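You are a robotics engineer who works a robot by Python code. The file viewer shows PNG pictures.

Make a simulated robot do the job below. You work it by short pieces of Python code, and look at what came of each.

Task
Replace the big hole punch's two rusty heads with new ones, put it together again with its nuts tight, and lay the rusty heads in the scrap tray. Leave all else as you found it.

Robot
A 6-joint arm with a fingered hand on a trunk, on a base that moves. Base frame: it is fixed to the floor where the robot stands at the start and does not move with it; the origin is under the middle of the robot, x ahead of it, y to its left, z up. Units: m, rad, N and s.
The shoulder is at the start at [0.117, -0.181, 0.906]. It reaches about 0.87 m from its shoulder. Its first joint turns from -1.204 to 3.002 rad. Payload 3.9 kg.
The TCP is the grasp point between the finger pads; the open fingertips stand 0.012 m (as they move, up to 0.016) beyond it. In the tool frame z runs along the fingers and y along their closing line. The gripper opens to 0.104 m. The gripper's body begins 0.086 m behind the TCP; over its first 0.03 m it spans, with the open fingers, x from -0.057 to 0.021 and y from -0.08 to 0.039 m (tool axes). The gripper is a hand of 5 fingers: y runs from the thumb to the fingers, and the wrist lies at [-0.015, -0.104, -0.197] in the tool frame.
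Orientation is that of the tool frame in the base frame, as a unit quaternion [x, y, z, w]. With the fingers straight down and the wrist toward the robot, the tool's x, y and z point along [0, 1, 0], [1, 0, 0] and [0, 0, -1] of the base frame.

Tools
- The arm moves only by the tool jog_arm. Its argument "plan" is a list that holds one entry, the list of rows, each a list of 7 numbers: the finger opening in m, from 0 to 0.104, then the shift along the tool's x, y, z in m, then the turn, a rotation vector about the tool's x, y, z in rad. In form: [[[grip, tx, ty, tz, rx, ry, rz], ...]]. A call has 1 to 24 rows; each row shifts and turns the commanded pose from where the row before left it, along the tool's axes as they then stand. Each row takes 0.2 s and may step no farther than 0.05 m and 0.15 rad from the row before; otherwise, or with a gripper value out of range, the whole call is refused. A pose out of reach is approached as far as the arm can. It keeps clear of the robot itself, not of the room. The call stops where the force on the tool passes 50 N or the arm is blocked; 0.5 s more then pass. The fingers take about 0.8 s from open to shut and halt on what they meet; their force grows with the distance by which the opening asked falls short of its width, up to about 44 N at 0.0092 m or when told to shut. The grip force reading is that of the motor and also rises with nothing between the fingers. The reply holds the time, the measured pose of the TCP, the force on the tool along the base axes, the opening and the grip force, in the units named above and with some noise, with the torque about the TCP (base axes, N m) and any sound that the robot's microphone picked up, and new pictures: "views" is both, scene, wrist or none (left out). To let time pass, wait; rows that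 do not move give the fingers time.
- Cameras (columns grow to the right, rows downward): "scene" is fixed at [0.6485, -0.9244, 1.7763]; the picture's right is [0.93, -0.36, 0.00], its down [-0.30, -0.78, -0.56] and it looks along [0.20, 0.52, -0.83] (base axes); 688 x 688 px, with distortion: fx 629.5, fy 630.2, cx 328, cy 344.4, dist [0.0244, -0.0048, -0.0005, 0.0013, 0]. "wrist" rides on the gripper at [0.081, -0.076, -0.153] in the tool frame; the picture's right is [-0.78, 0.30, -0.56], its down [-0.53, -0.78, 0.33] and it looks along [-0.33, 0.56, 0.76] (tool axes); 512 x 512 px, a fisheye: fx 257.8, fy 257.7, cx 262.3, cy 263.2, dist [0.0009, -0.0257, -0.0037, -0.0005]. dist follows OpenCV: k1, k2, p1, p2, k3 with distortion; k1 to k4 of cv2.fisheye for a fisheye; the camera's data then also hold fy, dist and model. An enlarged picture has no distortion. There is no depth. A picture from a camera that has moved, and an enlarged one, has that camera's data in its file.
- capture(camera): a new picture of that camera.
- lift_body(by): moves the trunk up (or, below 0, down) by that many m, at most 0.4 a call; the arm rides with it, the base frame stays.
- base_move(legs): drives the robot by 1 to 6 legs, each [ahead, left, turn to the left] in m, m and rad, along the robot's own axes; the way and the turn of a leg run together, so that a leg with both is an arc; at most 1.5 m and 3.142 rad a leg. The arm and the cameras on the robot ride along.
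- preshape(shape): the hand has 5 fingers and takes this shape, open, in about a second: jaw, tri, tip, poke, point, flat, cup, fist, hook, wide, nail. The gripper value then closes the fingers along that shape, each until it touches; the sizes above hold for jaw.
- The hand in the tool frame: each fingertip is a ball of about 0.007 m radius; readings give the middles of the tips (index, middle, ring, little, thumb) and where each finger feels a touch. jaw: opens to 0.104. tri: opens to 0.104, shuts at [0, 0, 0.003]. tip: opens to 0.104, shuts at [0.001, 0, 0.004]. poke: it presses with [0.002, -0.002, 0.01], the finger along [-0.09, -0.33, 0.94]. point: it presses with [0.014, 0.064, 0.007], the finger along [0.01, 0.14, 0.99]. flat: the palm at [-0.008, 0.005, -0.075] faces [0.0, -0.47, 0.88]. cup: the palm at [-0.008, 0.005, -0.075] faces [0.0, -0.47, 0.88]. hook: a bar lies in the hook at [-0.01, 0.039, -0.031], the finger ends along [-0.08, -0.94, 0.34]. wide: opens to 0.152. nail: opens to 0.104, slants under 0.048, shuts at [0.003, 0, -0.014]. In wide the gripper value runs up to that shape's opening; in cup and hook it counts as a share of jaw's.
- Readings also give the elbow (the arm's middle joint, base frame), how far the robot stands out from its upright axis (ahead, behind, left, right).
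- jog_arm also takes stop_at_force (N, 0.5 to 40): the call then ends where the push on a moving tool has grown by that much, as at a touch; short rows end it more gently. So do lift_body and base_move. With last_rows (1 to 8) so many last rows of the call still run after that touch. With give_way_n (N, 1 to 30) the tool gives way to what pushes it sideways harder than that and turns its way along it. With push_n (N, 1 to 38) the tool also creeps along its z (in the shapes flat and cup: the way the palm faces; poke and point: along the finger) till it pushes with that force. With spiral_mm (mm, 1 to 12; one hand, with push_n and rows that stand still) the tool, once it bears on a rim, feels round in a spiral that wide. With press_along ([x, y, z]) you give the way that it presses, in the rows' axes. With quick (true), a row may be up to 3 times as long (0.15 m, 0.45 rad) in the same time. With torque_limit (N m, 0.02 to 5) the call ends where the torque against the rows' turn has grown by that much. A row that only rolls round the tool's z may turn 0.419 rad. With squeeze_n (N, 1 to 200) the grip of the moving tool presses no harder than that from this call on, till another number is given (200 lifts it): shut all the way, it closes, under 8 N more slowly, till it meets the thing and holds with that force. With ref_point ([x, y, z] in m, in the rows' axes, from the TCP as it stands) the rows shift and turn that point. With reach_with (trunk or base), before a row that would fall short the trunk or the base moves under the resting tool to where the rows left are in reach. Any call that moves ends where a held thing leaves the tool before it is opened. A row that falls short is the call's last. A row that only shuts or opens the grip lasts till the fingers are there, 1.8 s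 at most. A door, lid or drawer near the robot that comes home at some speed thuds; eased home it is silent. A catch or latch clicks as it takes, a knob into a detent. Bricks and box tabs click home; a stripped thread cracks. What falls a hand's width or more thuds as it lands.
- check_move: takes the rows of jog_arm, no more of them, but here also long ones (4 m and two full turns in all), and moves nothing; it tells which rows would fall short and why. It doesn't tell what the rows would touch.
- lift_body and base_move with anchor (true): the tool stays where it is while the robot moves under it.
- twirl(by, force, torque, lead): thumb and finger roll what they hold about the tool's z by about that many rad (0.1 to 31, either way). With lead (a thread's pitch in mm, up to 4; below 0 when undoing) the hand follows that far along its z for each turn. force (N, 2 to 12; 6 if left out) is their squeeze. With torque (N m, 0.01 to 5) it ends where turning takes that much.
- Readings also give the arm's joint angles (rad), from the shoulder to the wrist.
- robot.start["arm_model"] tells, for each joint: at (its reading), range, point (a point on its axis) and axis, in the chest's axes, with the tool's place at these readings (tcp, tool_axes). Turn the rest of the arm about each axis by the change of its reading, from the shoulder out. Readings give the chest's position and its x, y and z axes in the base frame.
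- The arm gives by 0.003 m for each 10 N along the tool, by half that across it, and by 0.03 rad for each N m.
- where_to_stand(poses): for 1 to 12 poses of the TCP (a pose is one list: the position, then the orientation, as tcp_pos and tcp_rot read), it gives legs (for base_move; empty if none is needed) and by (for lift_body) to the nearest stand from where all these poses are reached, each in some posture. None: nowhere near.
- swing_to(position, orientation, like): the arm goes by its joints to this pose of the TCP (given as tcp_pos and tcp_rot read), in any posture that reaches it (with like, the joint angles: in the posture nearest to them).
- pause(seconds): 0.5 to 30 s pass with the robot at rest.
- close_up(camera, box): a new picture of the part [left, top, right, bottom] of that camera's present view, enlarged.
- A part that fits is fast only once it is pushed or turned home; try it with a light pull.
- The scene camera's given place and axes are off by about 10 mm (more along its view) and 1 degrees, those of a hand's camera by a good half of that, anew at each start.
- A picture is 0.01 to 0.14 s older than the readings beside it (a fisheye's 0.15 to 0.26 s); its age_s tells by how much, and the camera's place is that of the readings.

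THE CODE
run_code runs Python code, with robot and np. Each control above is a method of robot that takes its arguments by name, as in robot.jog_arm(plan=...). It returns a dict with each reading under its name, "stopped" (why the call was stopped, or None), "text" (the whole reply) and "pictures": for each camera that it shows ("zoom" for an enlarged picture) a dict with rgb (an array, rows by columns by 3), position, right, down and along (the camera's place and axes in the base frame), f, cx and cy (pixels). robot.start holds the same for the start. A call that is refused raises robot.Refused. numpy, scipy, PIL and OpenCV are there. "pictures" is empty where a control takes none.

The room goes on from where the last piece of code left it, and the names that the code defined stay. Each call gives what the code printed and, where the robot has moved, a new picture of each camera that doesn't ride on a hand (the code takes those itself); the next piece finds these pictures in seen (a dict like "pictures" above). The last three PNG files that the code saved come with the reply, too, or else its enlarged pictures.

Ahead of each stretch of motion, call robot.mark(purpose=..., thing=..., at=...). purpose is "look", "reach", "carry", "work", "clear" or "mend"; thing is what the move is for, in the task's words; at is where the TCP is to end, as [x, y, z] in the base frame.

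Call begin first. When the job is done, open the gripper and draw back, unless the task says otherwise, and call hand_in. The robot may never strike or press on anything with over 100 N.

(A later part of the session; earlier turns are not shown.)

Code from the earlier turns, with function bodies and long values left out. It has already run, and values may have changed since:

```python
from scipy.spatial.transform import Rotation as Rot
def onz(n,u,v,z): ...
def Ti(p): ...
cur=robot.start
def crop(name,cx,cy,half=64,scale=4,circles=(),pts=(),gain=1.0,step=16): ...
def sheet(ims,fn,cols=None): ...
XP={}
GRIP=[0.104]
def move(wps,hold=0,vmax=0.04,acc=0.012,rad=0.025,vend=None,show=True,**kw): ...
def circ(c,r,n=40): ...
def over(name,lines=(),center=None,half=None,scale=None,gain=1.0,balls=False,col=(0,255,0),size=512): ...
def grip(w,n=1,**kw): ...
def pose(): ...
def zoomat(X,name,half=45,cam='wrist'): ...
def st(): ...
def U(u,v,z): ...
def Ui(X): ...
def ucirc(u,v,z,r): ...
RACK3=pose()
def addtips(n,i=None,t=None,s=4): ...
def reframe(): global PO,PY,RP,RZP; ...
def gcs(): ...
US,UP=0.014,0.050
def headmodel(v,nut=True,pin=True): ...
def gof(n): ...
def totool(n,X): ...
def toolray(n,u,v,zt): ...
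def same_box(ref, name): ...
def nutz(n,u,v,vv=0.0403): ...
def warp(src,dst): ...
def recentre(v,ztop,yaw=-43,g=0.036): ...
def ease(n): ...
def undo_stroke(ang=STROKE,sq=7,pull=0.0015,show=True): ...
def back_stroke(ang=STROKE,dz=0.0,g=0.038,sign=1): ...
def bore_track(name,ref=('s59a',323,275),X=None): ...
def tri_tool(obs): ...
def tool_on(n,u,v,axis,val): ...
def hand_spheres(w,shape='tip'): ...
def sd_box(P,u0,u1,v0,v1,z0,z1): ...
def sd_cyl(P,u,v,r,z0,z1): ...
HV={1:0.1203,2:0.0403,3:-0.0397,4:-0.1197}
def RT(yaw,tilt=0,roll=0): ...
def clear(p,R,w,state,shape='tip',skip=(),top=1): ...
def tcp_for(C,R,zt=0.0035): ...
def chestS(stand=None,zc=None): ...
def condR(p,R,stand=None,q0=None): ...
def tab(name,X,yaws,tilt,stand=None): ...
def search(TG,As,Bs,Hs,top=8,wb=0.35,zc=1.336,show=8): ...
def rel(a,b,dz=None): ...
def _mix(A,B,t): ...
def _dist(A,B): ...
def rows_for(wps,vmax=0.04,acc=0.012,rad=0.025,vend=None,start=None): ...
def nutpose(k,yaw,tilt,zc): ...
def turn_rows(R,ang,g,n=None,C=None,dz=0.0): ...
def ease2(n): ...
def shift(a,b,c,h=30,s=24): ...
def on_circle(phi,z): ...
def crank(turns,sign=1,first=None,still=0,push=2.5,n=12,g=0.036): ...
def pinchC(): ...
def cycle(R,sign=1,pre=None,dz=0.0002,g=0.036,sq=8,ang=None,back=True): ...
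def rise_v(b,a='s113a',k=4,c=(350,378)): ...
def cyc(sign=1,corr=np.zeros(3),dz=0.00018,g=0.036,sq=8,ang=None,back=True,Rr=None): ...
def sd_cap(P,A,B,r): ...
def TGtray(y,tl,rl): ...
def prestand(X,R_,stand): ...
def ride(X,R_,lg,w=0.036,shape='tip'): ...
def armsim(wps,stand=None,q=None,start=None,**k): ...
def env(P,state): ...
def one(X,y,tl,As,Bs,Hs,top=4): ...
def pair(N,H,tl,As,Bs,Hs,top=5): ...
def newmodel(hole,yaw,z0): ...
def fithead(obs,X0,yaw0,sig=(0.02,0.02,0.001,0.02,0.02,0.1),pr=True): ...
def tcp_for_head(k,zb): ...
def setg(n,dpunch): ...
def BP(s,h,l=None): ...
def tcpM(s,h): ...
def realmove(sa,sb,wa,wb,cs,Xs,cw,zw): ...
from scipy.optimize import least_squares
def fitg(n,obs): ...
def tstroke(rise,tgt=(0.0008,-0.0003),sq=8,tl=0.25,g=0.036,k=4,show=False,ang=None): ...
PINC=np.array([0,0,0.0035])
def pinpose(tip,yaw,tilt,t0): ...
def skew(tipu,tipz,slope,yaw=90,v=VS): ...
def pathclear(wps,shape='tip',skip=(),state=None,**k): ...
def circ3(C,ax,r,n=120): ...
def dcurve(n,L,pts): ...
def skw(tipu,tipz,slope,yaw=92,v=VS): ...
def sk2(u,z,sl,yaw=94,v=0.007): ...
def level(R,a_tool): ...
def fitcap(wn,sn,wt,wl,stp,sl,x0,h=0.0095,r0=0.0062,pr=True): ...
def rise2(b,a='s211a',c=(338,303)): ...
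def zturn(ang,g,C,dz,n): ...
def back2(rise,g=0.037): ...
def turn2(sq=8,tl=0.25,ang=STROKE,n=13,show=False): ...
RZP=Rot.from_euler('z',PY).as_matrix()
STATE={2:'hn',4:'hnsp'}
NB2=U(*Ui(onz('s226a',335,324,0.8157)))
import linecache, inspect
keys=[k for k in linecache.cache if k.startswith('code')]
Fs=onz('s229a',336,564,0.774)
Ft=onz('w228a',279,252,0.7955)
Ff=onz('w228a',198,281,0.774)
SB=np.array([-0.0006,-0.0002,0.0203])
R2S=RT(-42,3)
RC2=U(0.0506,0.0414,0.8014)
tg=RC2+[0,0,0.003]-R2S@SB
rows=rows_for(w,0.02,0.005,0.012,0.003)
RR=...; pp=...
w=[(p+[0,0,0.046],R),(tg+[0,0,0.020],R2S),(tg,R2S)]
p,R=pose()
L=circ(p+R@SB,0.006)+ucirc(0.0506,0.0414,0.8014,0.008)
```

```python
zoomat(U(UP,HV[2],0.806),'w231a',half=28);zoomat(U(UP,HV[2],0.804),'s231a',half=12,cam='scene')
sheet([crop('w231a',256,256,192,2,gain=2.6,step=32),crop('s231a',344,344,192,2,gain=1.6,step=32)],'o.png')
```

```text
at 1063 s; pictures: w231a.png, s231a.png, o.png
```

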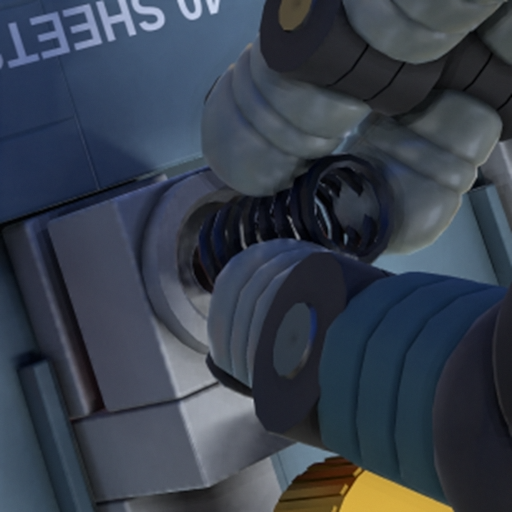

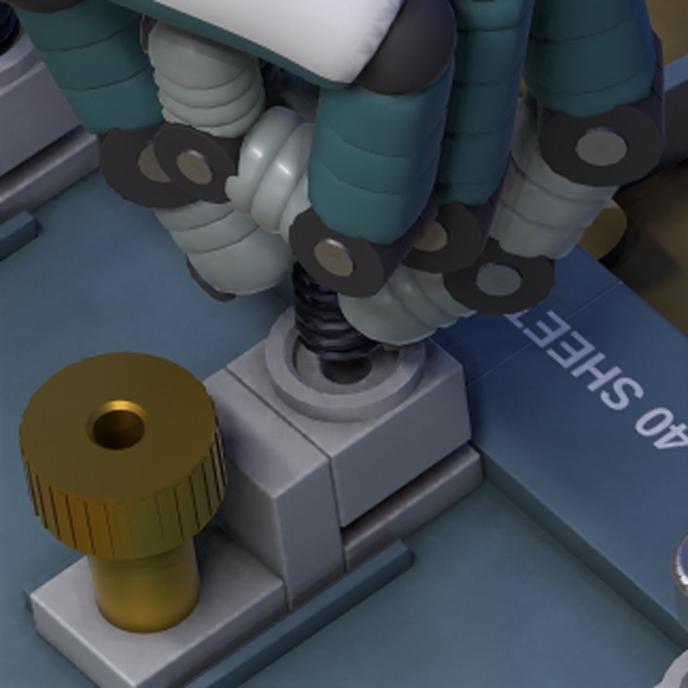

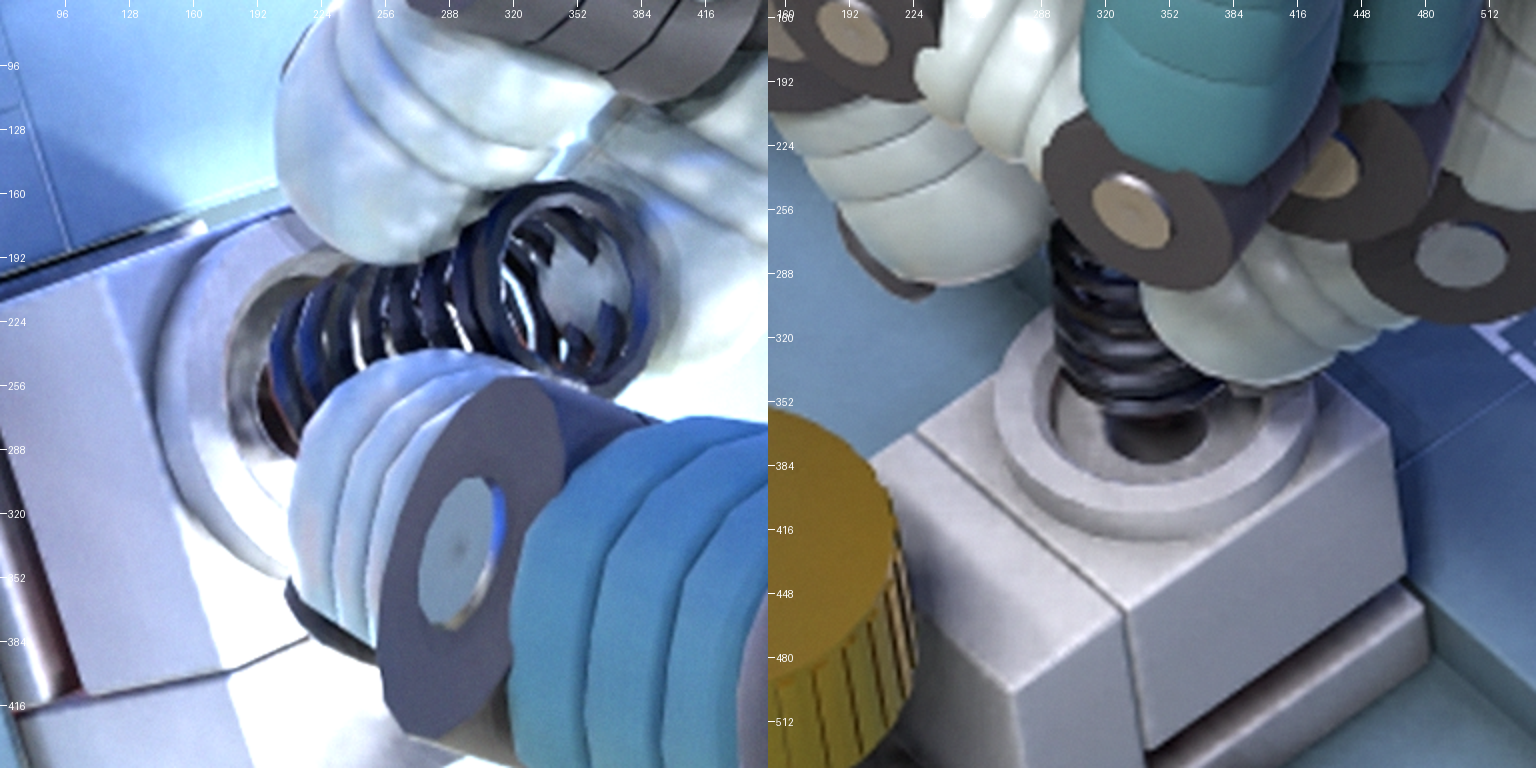

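```python
ez=np.array([0,0,1.]);A_=np.array
so=A_([(265,357),(345.5,408),(425.5,352)]);si=A_([(285.5,352),(345.5,395.5),(404.5,354.5)]);sf=A_([(296,322),(340.5,359),(313,349.5),(368,352),(380.5,344.5)])
wo=A_([(159,249),(169,206.5),(196.5,178),(171.5,299),(204,338)]);wi=A_([(177,246.5),(189,209),(214,190.5),(186.5,289)]);wl=A_([(142,256.5),(156.5,314),(189,345)]);wf=A_([(198,239),(205,221.5),(203,264),(211.5,280)]);wt=A_([(336.5,154.5),(394,209),(374,260),(306.5,194)])
def f(x):
    C=U(x[0],x[1],0.8014);setg('w231a',x[2:5]);B=U(*x[5:8]);Tp=B+RZP@A_([x[8],x[9],0.0205])
    return np.r_[dcurve('s231a',circ3(C,ez,x[10]),so),dcurve('s231a',circ3(C,ez,x[11]),si),dcurve('s231a',circ3(B,ez,0.006),sf),
      dcurve('w231a',circ3(C,ez,x[10]),wo),dcurve('w231a',circ3(C,ez,x[11]),wi),dcurve('w231a',circ3(C-[0,0,0.0034],ez,x[10]),wl),dcurve('w231a',circ3(B,ez,0.006),wf),dcurve('w231a',circ3(Tp,ez,0.006),wt),x[2:5]/0.002,(x[7]-0.8043)/0.001]
s=least_squares(f,[0.0506,0.0414,0,0,0,0.0506,0.0418,0.8045,0,0,0.0104,0.008],x_scale=1e-3);f(s.x);print((s.x*1000).round(1),s.fun.round(1))
x=s.x;C=U(x[0],x[1],0.8014);B=U(*x[5:8]);L=[circ3(C,ez,x[10]),circ3(C,ez,x[11]),circ3(B,ez,0.006),circ3(B+RZP@A_([x[8],x[9],0.0205]),ez,0.006)]
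sheet([over('w231a',L,center=(256,256),half=192,scale=2,gain=2.2),over('s231a',L,center=(344,344),half=192,scale=2,gain=1.5)],'o.png')
```

```text
[ 50.3  41.    0.3   1.6   2.4  51.2  42.  804.7   1.    0.4  10.5   8. ] [1.3 0.8 1.1 0.9 0.9 0.8 2.1 0.3 1.6 0.1 1.5 0.1 0.3 1.8 1.3 1.2 0.3 0.9 0.7 1.  0.6 2.2 0.4 1.7 1.3 0.  0.7 0.9 0.2 1.  0.1 0.2 0.8 1.2 0.4]
at 1063 s; pictures: o.png
```

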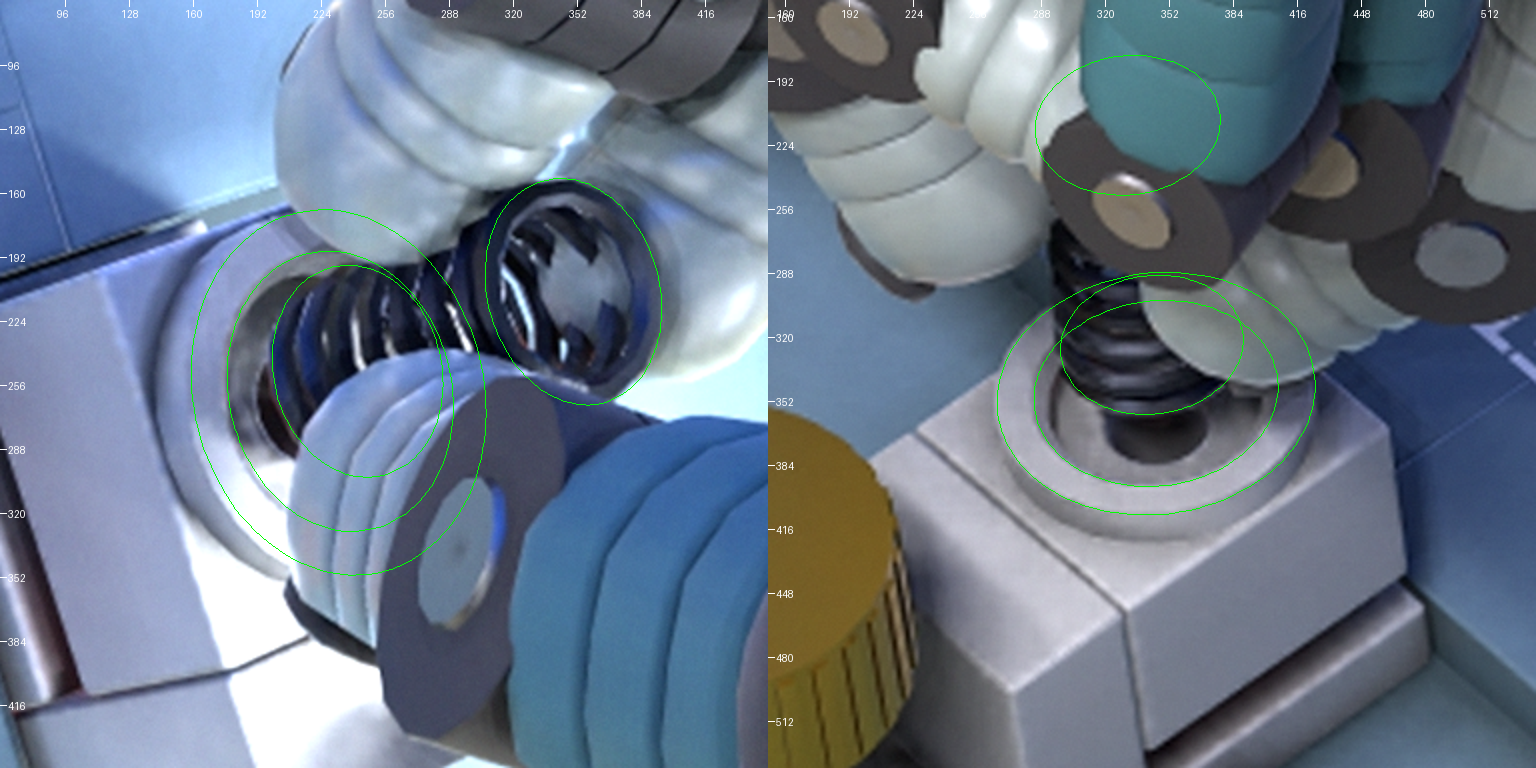

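```python
p,R=pose()
r=move([(p+RZP@np.array([-0.0009,-0.0010,-0.0020]),R)],hold=2,vmax=0.002,acc=0.002,stop_at_force=2.8);st()
zoomat(U(UP,HV[2],0.806),'w232a',half=28);zoomat(U(UP,HV[2],0.804),'s232a',half=12,cam='scene')
sheet([crop('w232a',256,256,192,2,gain=2.4,step=32),over('s232a',[circ3(C,ez,0.008),circ3(C+[0,0,0.0013],ez,0.006)],center=(344,344),half=192,scale=2,gain=1.5)],'o.png')
```

```text
t 1064.4 stopped None | tcp [ 0.7963 -0.0844  0.8211] tab [ 0.7198 -0.3509  0.8211] yaw -42.0 z [-0.023 -0.052 -0.998] | F [0.1, 0.1, -0.2] T [0.01, -0.01, 0.02] | grip 0.0038 3.9 | q [0.0, 0.635, 0.0, 1.347, 0.079, -1.004, 0.969]
   > mean force: [0.2, 0.1, -0.08]
   > touch: [[0.0044, 0.0019, 0.004], [-0.0049, 0.0039, 0.0042], -, -, [0.0002, -0.0067, 0.0031]]
   > joints allow a turn about the tool's z of: [1.396, -1.571]
pose [ 0.7194 -0.3505  0.8213] yaw -41.94 z [-0.0391 -0.0413 -0.9984] d [ 0.2 -0.8  1.1] tips [[0.009, 0.0059, 0.0042], [-0.0001, -0.0114, 0.0036]]
at 1064 s; pictures: scene, w232a.png, s232a.png, o.png
```

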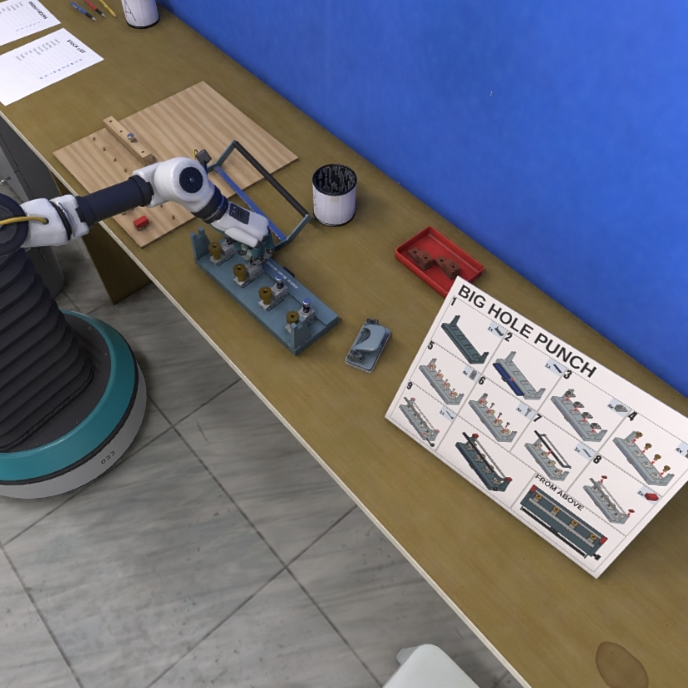

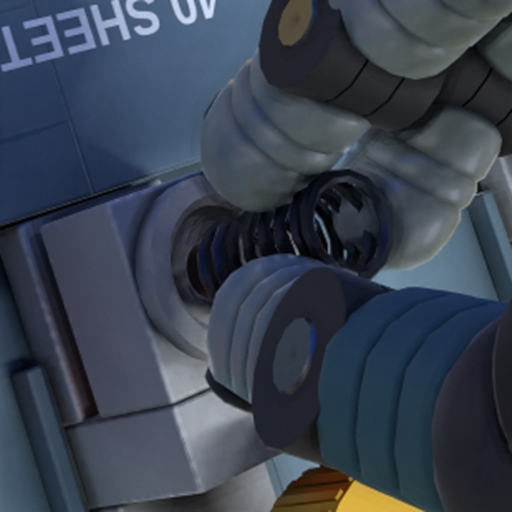

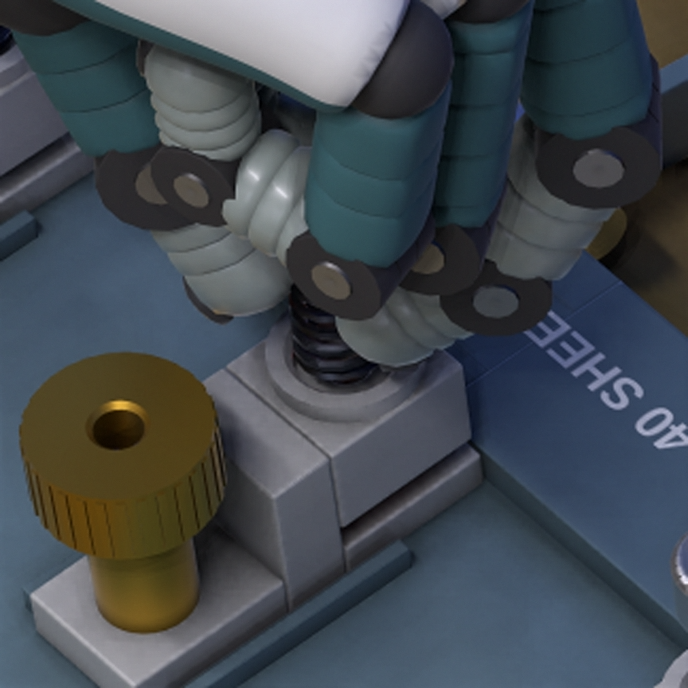

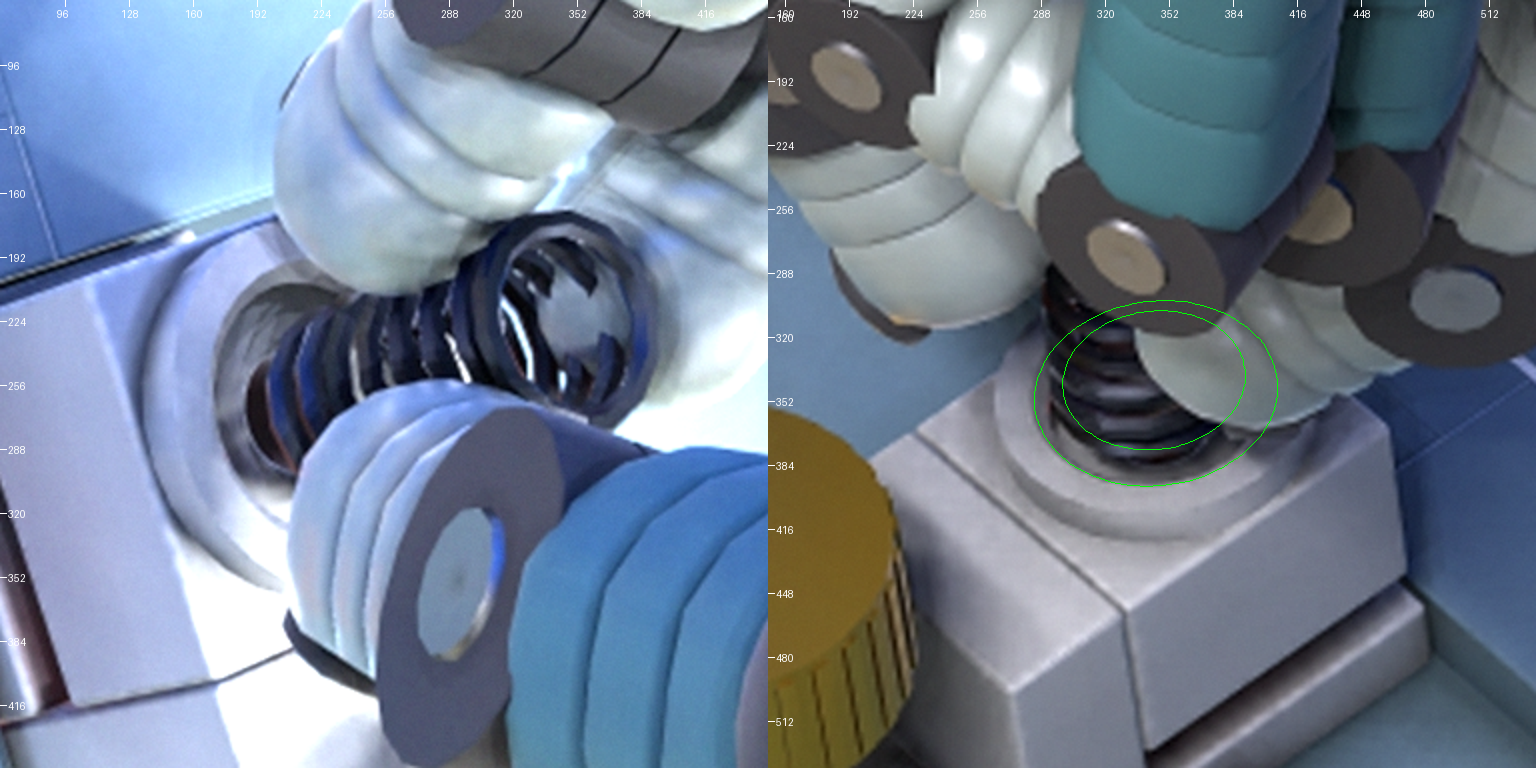

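```python
sf2=sf+[-3.5,24];wf2=wf+[-1,15];wt2=wt+[-1,15]
wo2=A_([(151.5,254),(161.5,209),(189,180),(164,304),(199,344)]);wi2=A_([(170.5,249),(181.5,211.5),(209,192.5),(179,291.5),(204,324)]);wl2=A_([(134.5,259),(149,319),(184,350)])
C=U(0.0503,0.0410,0.8014)
def f(x):
    setg('w232a',x[0:3]);B=U(*x[3:6]);Tp=B+RZP@A_([x[6],x[7],0.0205])
    return np.r_[dcurve('s232a',circ3(B,ez,0.006),sf2),dcurve('w232a',circ3(C,ez,0.0105),wo2),dcurve('w232a',circ3(C,ez,0.008),wi2),dcurve('w232a',circ3(C-[0,0,0.0034],ez,0.0105),wl2),dcurve('w232a',circ3(B,ez,0.006),wf2),dcurve('w232a',circ3(Tp,ez,0.006),wt2),(x[0:3]-[0.0003,0.0016,0.0024])/0.001,(x[5]-0.8022)/0.001]
s=least_squares(f,[0.0003,0.0016,0.0024,0.0496,0.0395,0.802,0,0],x_scale=1e-3);f(s.x);print((s.x*1000).round(1),s.fun.round(1))
x=s.x;B=U(*x[3:6]);L=[circ3(C,ez,0.0105),circ3(C,ez,0.008),circ3(B,ez,0.006),circ3(B+RZP@A_([x[6],x[7],0.0205]),ez,0.006)]
sheet([over('w232a',L,center=(256,256),half=192,scale=2,gain=2.2),over('s232a',L,center=(344,344),half=192,scale=2,gain=1.5)],'o.png')
```

```text
[  0.3   2.5   2.7  49.3  40.4 802.9   1.3   0.3] [ 3.   0.7  0.7  0.   1.2  0.3  0.7  1.9  0.7  0.6  0.4  1.2  0.7  0.8  0.8  0.1  2.7  0.1  2.2  0.   0.7  2.1  1.   0.1  1.2  0.2 -0.   0.9  0.3  0.7]
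at 1064 s; pictures: o.png
```

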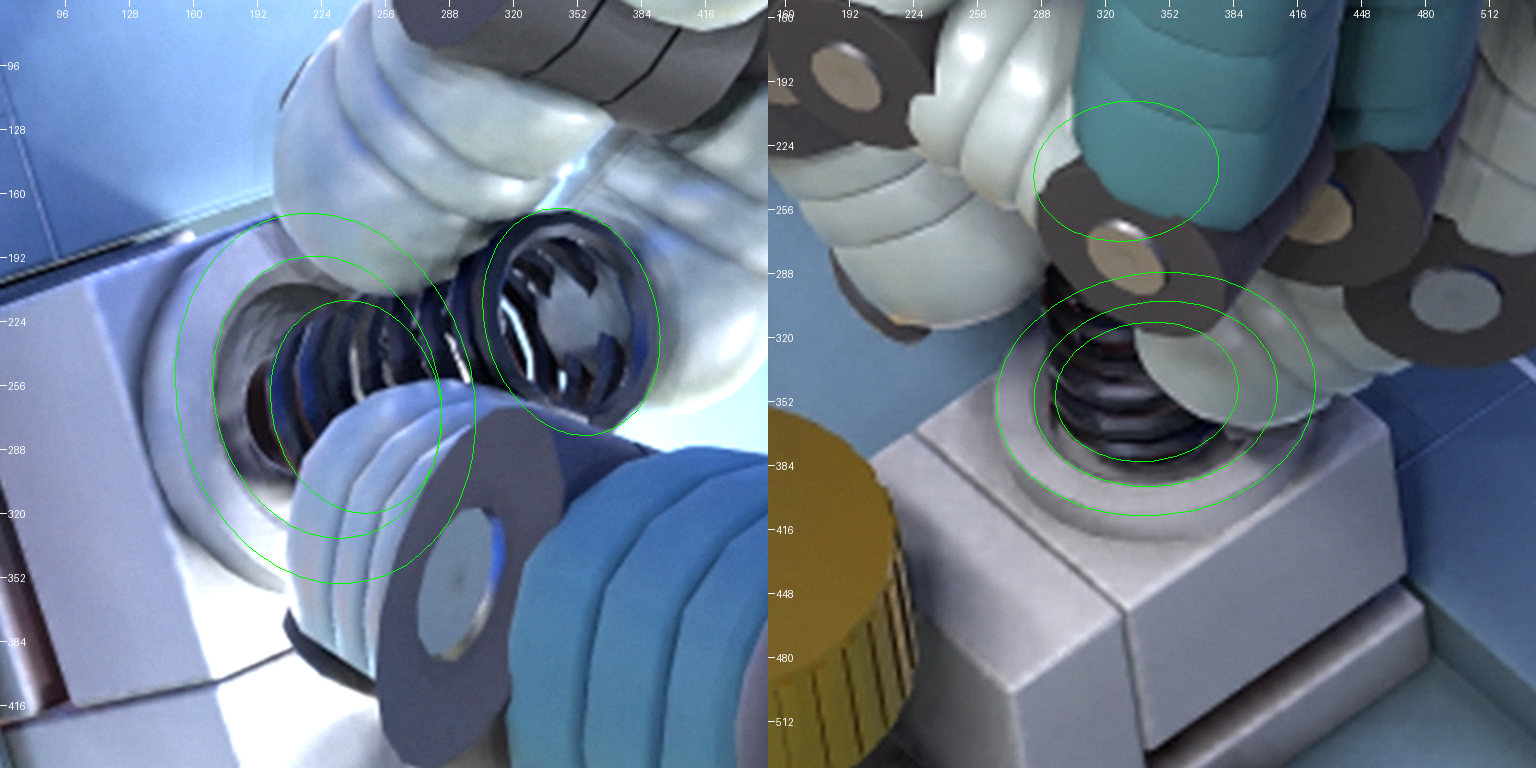

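```python
p,R=pose();q=p+RZP@np.array([0.0008,0.0005,0])
r=move([(q+[0,0,-0.0005],R),(q+[0,0,-0.0044],R)],hold=3,vmax=0.0013,acc=0.0013,rad=0.0005,stop_at_force=2.8);st()
zoomat(U(UP,HV[2],0.806),'w233a',half=28);zoomat(U(UP,HV[2],0.804),'s233a',half=12,cam='scene')
sheet([crop('w233a',256,256,192,2,gain=2.4,step=32),over('s233a',[circ3(C,ez,0.008),circ3(C-[0,0,0.0027],ez,0.006)],center=(344,344),half=192,scale=2,gain=1.5)],'o.png')
```

```text
t 1066.0 stopped None | tcp [ 0.7965 -0.0834  0.8191] tab [ 0.7203 -0.35    0.8191] yaw -42.0 z [-0.023 -0.052 -0.998] | F [-0.6, -0.1, 2.2] T [0.04, -0.01, -0.01] | grip 0.0037 4.2 | q [0.005, 0.627, 0.0, 1.333, 0.072, -0.993, 0.965]
   > mean force: [-0.05, 0.05, 1.44]
   > touch: [[0.0054, 0.0017, 0.0044], [-0.0049, 0.0034, 0.0027], -, -, [-0.0003, -0.0059, 0.0029]]
   > joints allow a turn about the tool's z of: [1.396, -1.571]
pose [ 0.7204 -0.3496  0.8181] yaw -41.91 z [-0.0392 -0.0398 -0.9984] d [ 2.3 -0.7 -1.1] tips [[0.009, 0.0059, 0.0042], [-0.0001, -0.0114, 0.0036]]
at 1066 s; pictures: scene, w233a.png, s233a.png, o.png
```

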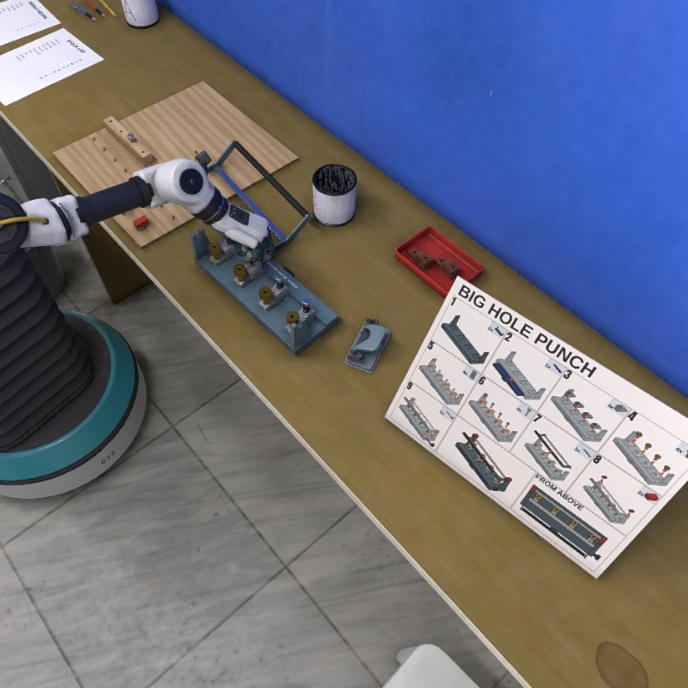

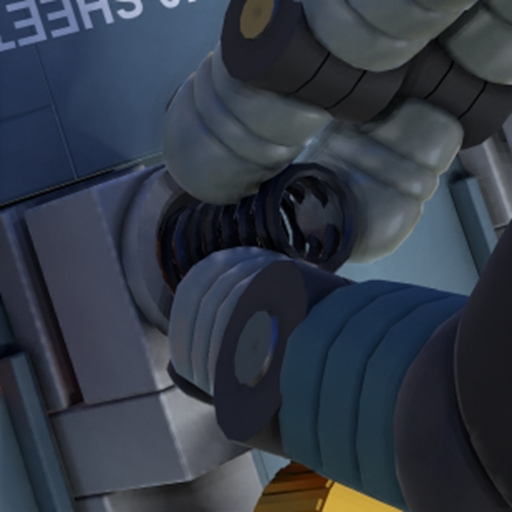

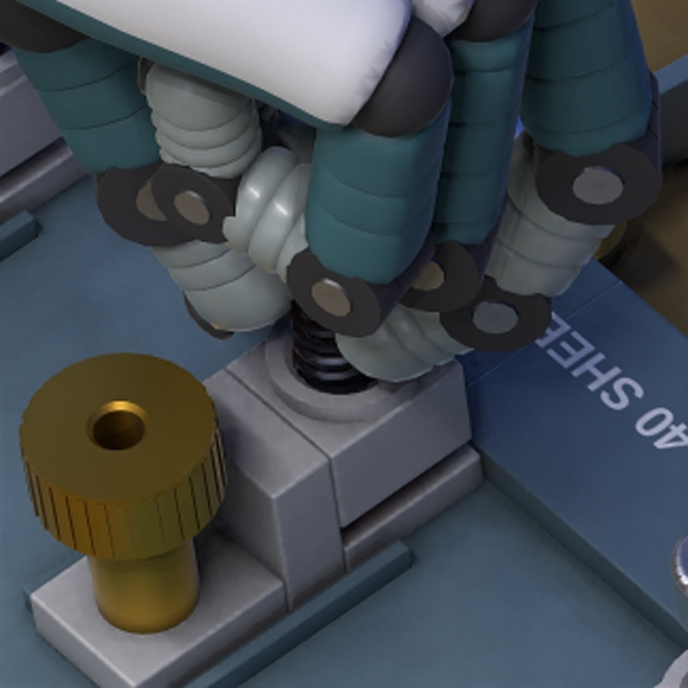

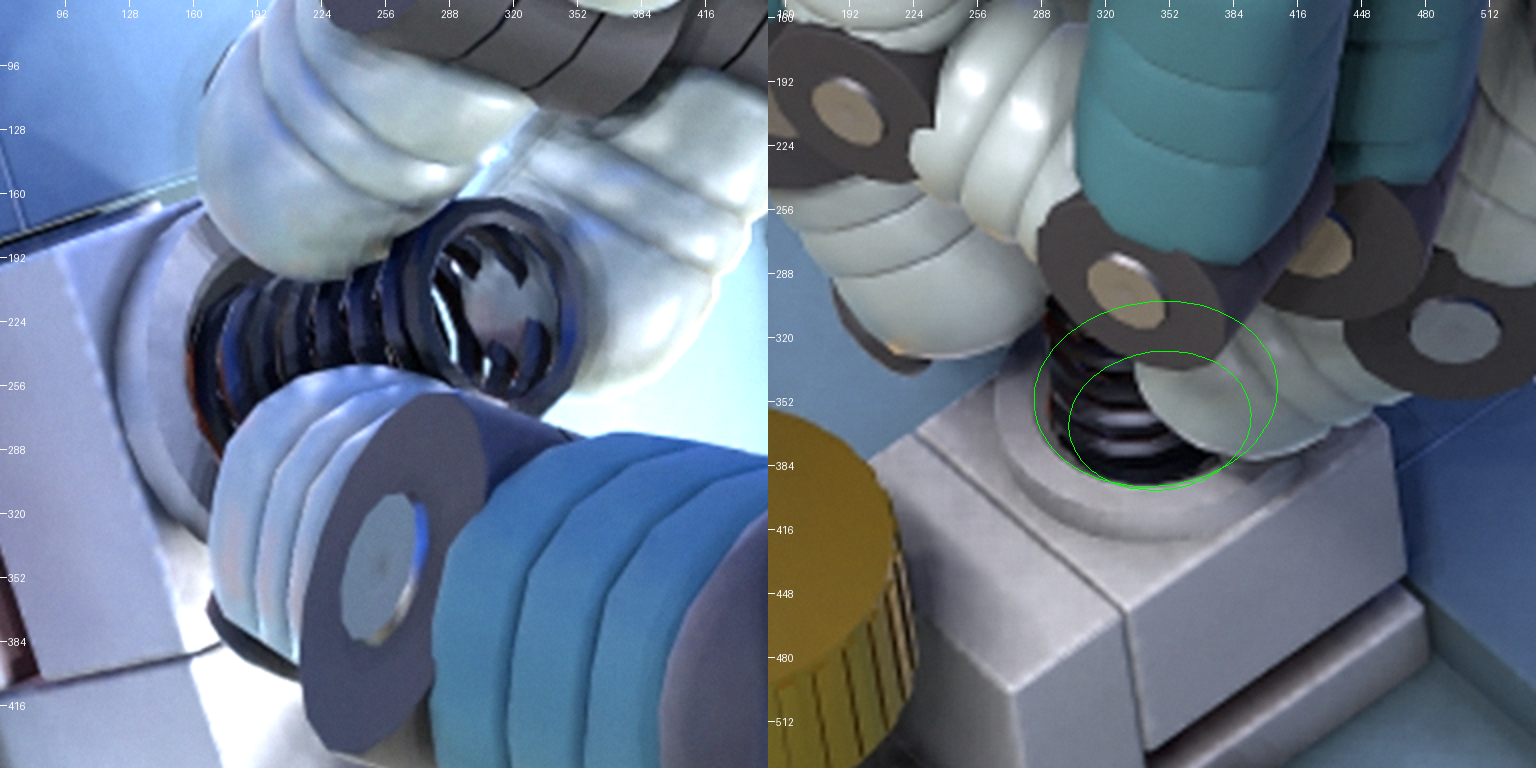

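```python
robot.mark(purpose='clear',thing='spring of the second head',at=[float(x) for x in pose()[0]+[0,0,0.06]])
r=grip(0.019,squeeze_n=8);st()
zoomat(U(UP,HV[2],0.806),'w234a',half=28);zoomat(U(UP,HV[2],0.804),'s234a',half=12,cam='scene')
sheet([crop('w234a',256,256,192,2,gain=2.4,step=32),over('s234a',[circ3(C,ez,0.008),circ3(C-[0,0,0.0027],ez,0.006)],center=(344,344),half=192,scale=2,gain=1.5)],'o.png')
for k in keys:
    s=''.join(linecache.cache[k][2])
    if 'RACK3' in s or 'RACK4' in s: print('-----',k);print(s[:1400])
```

```text
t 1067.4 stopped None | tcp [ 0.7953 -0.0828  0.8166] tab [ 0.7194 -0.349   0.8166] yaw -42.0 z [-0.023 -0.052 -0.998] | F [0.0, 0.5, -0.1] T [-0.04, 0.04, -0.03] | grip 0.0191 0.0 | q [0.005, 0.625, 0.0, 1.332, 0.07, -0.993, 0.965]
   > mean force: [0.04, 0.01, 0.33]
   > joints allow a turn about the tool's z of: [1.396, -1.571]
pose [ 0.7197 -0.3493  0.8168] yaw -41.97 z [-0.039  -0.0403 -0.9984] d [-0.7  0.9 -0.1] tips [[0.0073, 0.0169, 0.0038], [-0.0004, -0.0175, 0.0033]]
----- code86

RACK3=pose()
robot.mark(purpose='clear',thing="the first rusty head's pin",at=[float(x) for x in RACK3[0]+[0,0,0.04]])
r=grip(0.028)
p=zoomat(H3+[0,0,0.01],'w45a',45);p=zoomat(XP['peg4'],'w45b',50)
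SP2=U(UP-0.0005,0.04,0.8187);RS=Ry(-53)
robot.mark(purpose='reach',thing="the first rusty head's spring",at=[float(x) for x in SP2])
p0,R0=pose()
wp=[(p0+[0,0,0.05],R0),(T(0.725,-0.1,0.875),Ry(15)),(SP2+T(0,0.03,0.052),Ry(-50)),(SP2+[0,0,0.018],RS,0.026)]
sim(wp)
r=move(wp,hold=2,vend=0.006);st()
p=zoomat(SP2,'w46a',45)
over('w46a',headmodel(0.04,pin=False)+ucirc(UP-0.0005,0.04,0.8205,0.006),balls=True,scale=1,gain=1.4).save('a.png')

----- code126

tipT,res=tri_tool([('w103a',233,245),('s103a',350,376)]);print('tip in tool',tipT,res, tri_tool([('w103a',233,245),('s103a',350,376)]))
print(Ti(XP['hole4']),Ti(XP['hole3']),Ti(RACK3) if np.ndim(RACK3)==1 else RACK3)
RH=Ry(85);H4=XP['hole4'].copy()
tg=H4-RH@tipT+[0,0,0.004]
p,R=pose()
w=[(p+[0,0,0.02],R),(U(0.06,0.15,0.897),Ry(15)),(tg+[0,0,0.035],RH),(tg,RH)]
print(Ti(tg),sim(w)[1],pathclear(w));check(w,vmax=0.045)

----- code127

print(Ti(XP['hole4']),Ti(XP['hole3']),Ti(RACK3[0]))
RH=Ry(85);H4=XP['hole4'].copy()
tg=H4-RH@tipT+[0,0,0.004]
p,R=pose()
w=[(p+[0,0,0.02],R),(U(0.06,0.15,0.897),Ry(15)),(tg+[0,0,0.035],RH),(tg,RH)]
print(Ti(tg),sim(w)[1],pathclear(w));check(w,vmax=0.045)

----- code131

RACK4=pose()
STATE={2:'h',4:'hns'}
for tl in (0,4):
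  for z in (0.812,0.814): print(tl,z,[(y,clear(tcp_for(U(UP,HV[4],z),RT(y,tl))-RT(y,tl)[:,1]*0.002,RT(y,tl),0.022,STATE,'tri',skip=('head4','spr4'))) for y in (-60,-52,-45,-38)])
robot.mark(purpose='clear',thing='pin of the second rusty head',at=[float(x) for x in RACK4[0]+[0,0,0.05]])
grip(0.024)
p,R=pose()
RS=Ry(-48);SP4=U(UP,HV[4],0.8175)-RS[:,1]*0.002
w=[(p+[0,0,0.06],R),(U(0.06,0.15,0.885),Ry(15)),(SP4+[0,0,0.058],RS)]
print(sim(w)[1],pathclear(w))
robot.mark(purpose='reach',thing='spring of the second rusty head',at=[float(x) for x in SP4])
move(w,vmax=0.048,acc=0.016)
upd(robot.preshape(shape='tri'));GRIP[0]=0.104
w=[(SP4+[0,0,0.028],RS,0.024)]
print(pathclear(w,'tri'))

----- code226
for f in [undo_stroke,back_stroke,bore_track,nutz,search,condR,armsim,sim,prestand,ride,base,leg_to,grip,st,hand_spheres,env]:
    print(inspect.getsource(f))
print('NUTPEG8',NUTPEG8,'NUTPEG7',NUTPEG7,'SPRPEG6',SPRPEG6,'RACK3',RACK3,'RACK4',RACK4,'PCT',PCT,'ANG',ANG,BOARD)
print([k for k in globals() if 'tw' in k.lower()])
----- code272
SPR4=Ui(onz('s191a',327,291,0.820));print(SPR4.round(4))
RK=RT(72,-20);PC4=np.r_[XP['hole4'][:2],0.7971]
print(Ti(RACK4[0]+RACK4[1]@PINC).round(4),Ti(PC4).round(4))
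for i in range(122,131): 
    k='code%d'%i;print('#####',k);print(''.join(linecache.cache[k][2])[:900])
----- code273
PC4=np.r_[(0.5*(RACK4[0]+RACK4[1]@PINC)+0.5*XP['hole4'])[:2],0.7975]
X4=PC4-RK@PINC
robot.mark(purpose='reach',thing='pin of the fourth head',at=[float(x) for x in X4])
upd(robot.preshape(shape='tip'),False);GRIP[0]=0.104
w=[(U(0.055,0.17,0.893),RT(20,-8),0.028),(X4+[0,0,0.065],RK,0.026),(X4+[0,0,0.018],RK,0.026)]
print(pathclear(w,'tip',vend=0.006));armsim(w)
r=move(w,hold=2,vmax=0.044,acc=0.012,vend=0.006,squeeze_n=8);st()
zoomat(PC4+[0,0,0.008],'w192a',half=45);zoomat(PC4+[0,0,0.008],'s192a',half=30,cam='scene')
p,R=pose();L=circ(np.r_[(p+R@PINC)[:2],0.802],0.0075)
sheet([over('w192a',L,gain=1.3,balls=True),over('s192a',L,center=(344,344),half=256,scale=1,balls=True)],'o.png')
at 1067 s; pictures: scene, w234a.png, s234a.png, o.png
```

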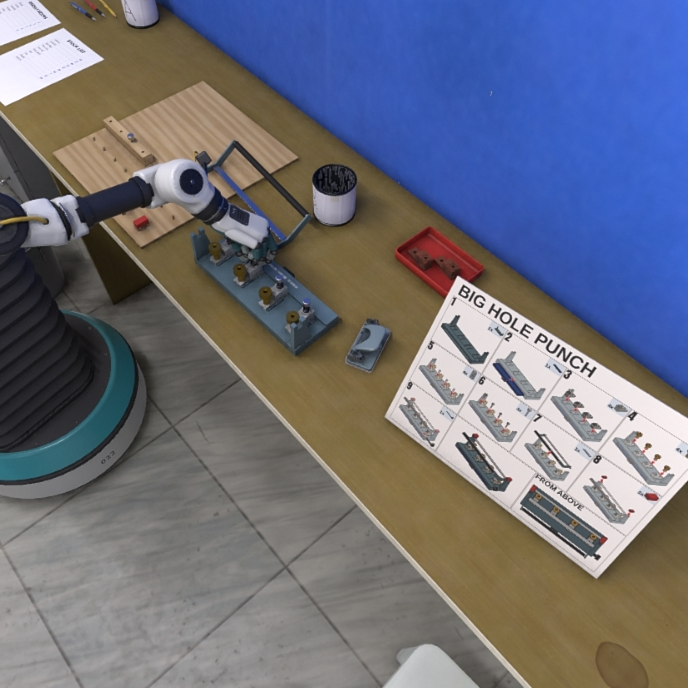

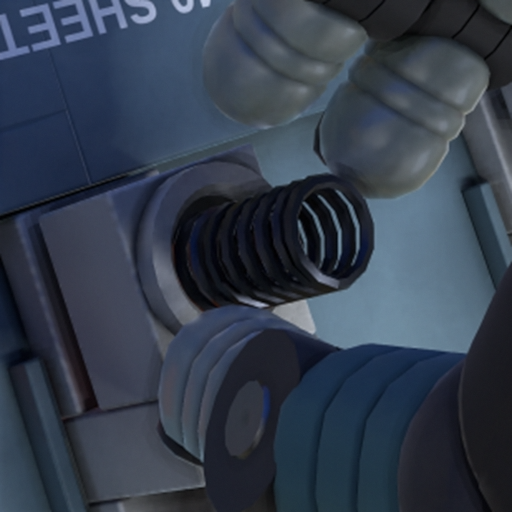

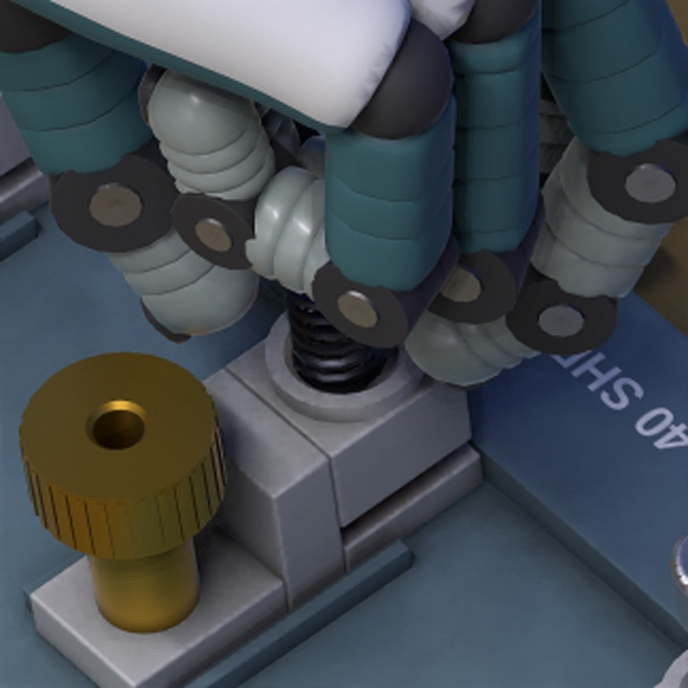

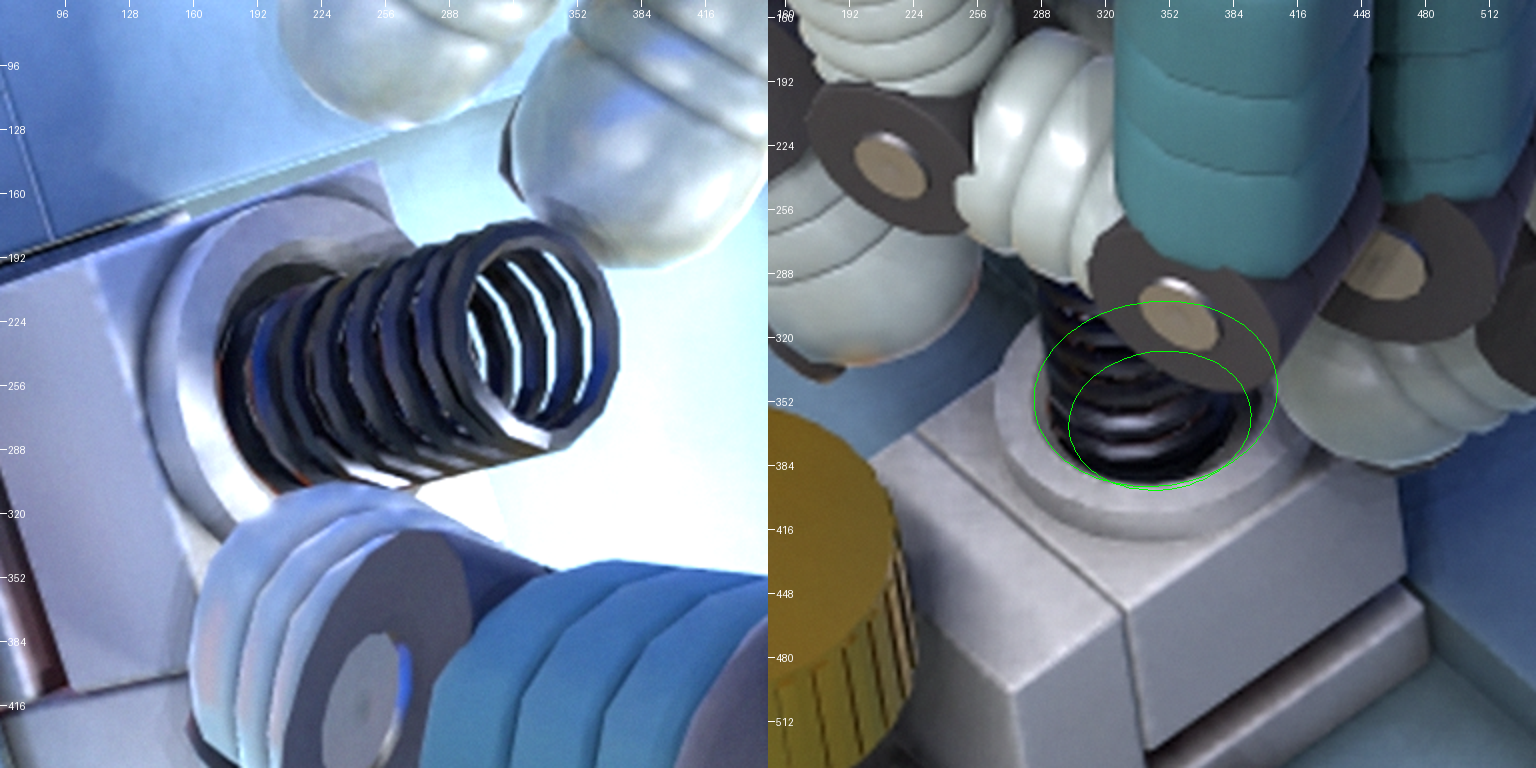

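```python
wo3=wo2+[2,-9];wi3=A_([(173,243),(184,205),(212,185),(181,283)]);wo3=A_([(153,246),(163,201),(191,171),(166,297)]);wl3=A_([(136,250),(149,308)])
wt3=A_([(326,174.5),(374,230),(345,287),(281,225)]);wf3=A_([(187,243),(196,216),(196,280),(215,300)])
def f(x):
    setg('w234a',x[0:3]);B=U(x[3],x[4],0.7988);Tp=B+RZP@A_([x[5],x[6],0.0205])
    return np.r_[dcurve('w234a',circ3(C,ez,0.0105),wo3),dcurve('w234a',circ3(C,ez,0.008),wi3),dcurve('w234a',circ3(C-[0,0,0.0034],ez,0.0105),wl3),dcurve('w234a',circ3(B,ez,0.006),wf3),dcurve('w234a',circ3(Tp,ez,0.006),wt3),(x[0:3]-[0.0003,0.0016,0.0024])/0.001]
s=least_squares(f,[0.0003,0.0016,0.0024,0.0496,0.041,0,0],x_scale=1e-3);f(s.x);print((s.x*1000).round(1),s.fun.round(1))
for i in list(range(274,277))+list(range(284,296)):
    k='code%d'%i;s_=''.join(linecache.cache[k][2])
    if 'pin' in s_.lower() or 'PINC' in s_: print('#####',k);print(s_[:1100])
print(PINC,Ti(RACK3[0]),Ti(XP['hole3']))
```

```text
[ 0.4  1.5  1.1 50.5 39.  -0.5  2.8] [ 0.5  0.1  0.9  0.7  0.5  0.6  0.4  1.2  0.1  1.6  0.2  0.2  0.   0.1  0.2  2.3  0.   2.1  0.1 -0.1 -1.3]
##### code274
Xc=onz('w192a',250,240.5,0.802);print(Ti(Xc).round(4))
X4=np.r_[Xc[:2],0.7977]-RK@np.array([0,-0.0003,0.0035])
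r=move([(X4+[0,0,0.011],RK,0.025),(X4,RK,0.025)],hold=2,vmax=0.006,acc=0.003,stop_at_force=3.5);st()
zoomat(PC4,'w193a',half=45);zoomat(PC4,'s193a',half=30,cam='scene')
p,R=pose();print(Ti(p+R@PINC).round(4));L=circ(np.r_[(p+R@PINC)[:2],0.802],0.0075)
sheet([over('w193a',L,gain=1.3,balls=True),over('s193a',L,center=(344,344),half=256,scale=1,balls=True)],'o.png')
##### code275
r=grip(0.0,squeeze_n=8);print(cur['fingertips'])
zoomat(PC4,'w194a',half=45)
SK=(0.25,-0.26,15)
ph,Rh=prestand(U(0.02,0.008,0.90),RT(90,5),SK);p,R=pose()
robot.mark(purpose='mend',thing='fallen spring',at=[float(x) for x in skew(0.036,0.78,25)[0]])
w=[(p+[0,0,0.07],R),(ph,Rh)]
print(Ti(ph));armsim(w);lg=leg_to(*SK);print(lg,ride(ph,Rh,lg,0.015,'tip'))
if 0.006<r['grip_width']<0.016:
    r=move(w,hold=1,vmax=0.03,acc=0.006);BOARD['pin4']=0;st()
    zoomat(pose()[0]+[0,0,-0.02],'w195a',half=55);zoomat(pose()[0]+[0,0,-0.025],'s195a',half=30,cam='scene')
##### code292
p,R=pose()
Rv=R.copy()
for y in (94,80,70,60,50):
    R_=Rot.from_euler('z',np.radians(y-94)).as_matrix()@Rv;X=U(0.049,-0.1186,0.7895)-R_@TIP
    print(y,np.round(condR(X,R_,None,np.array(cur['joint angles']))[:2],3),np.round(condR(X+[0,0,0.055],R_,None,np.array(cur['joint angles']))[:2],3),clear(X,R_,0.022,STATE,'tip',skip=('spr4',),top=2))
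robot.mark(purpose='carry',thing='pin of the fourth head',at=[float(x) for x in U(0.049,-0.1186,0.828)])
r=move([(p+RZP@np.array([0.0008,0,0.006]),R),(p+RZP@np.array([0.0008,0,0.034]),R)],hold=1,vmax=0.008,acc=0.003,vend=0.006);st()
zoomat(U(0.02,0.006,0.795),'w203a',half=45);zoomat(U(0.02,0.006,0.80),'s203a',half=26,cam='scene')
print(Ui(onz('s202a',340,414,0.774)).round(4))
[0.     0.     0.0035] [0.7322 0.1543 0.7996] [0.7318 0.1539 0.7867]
at 1067 s; pictures: none, as the robot has not moved
```

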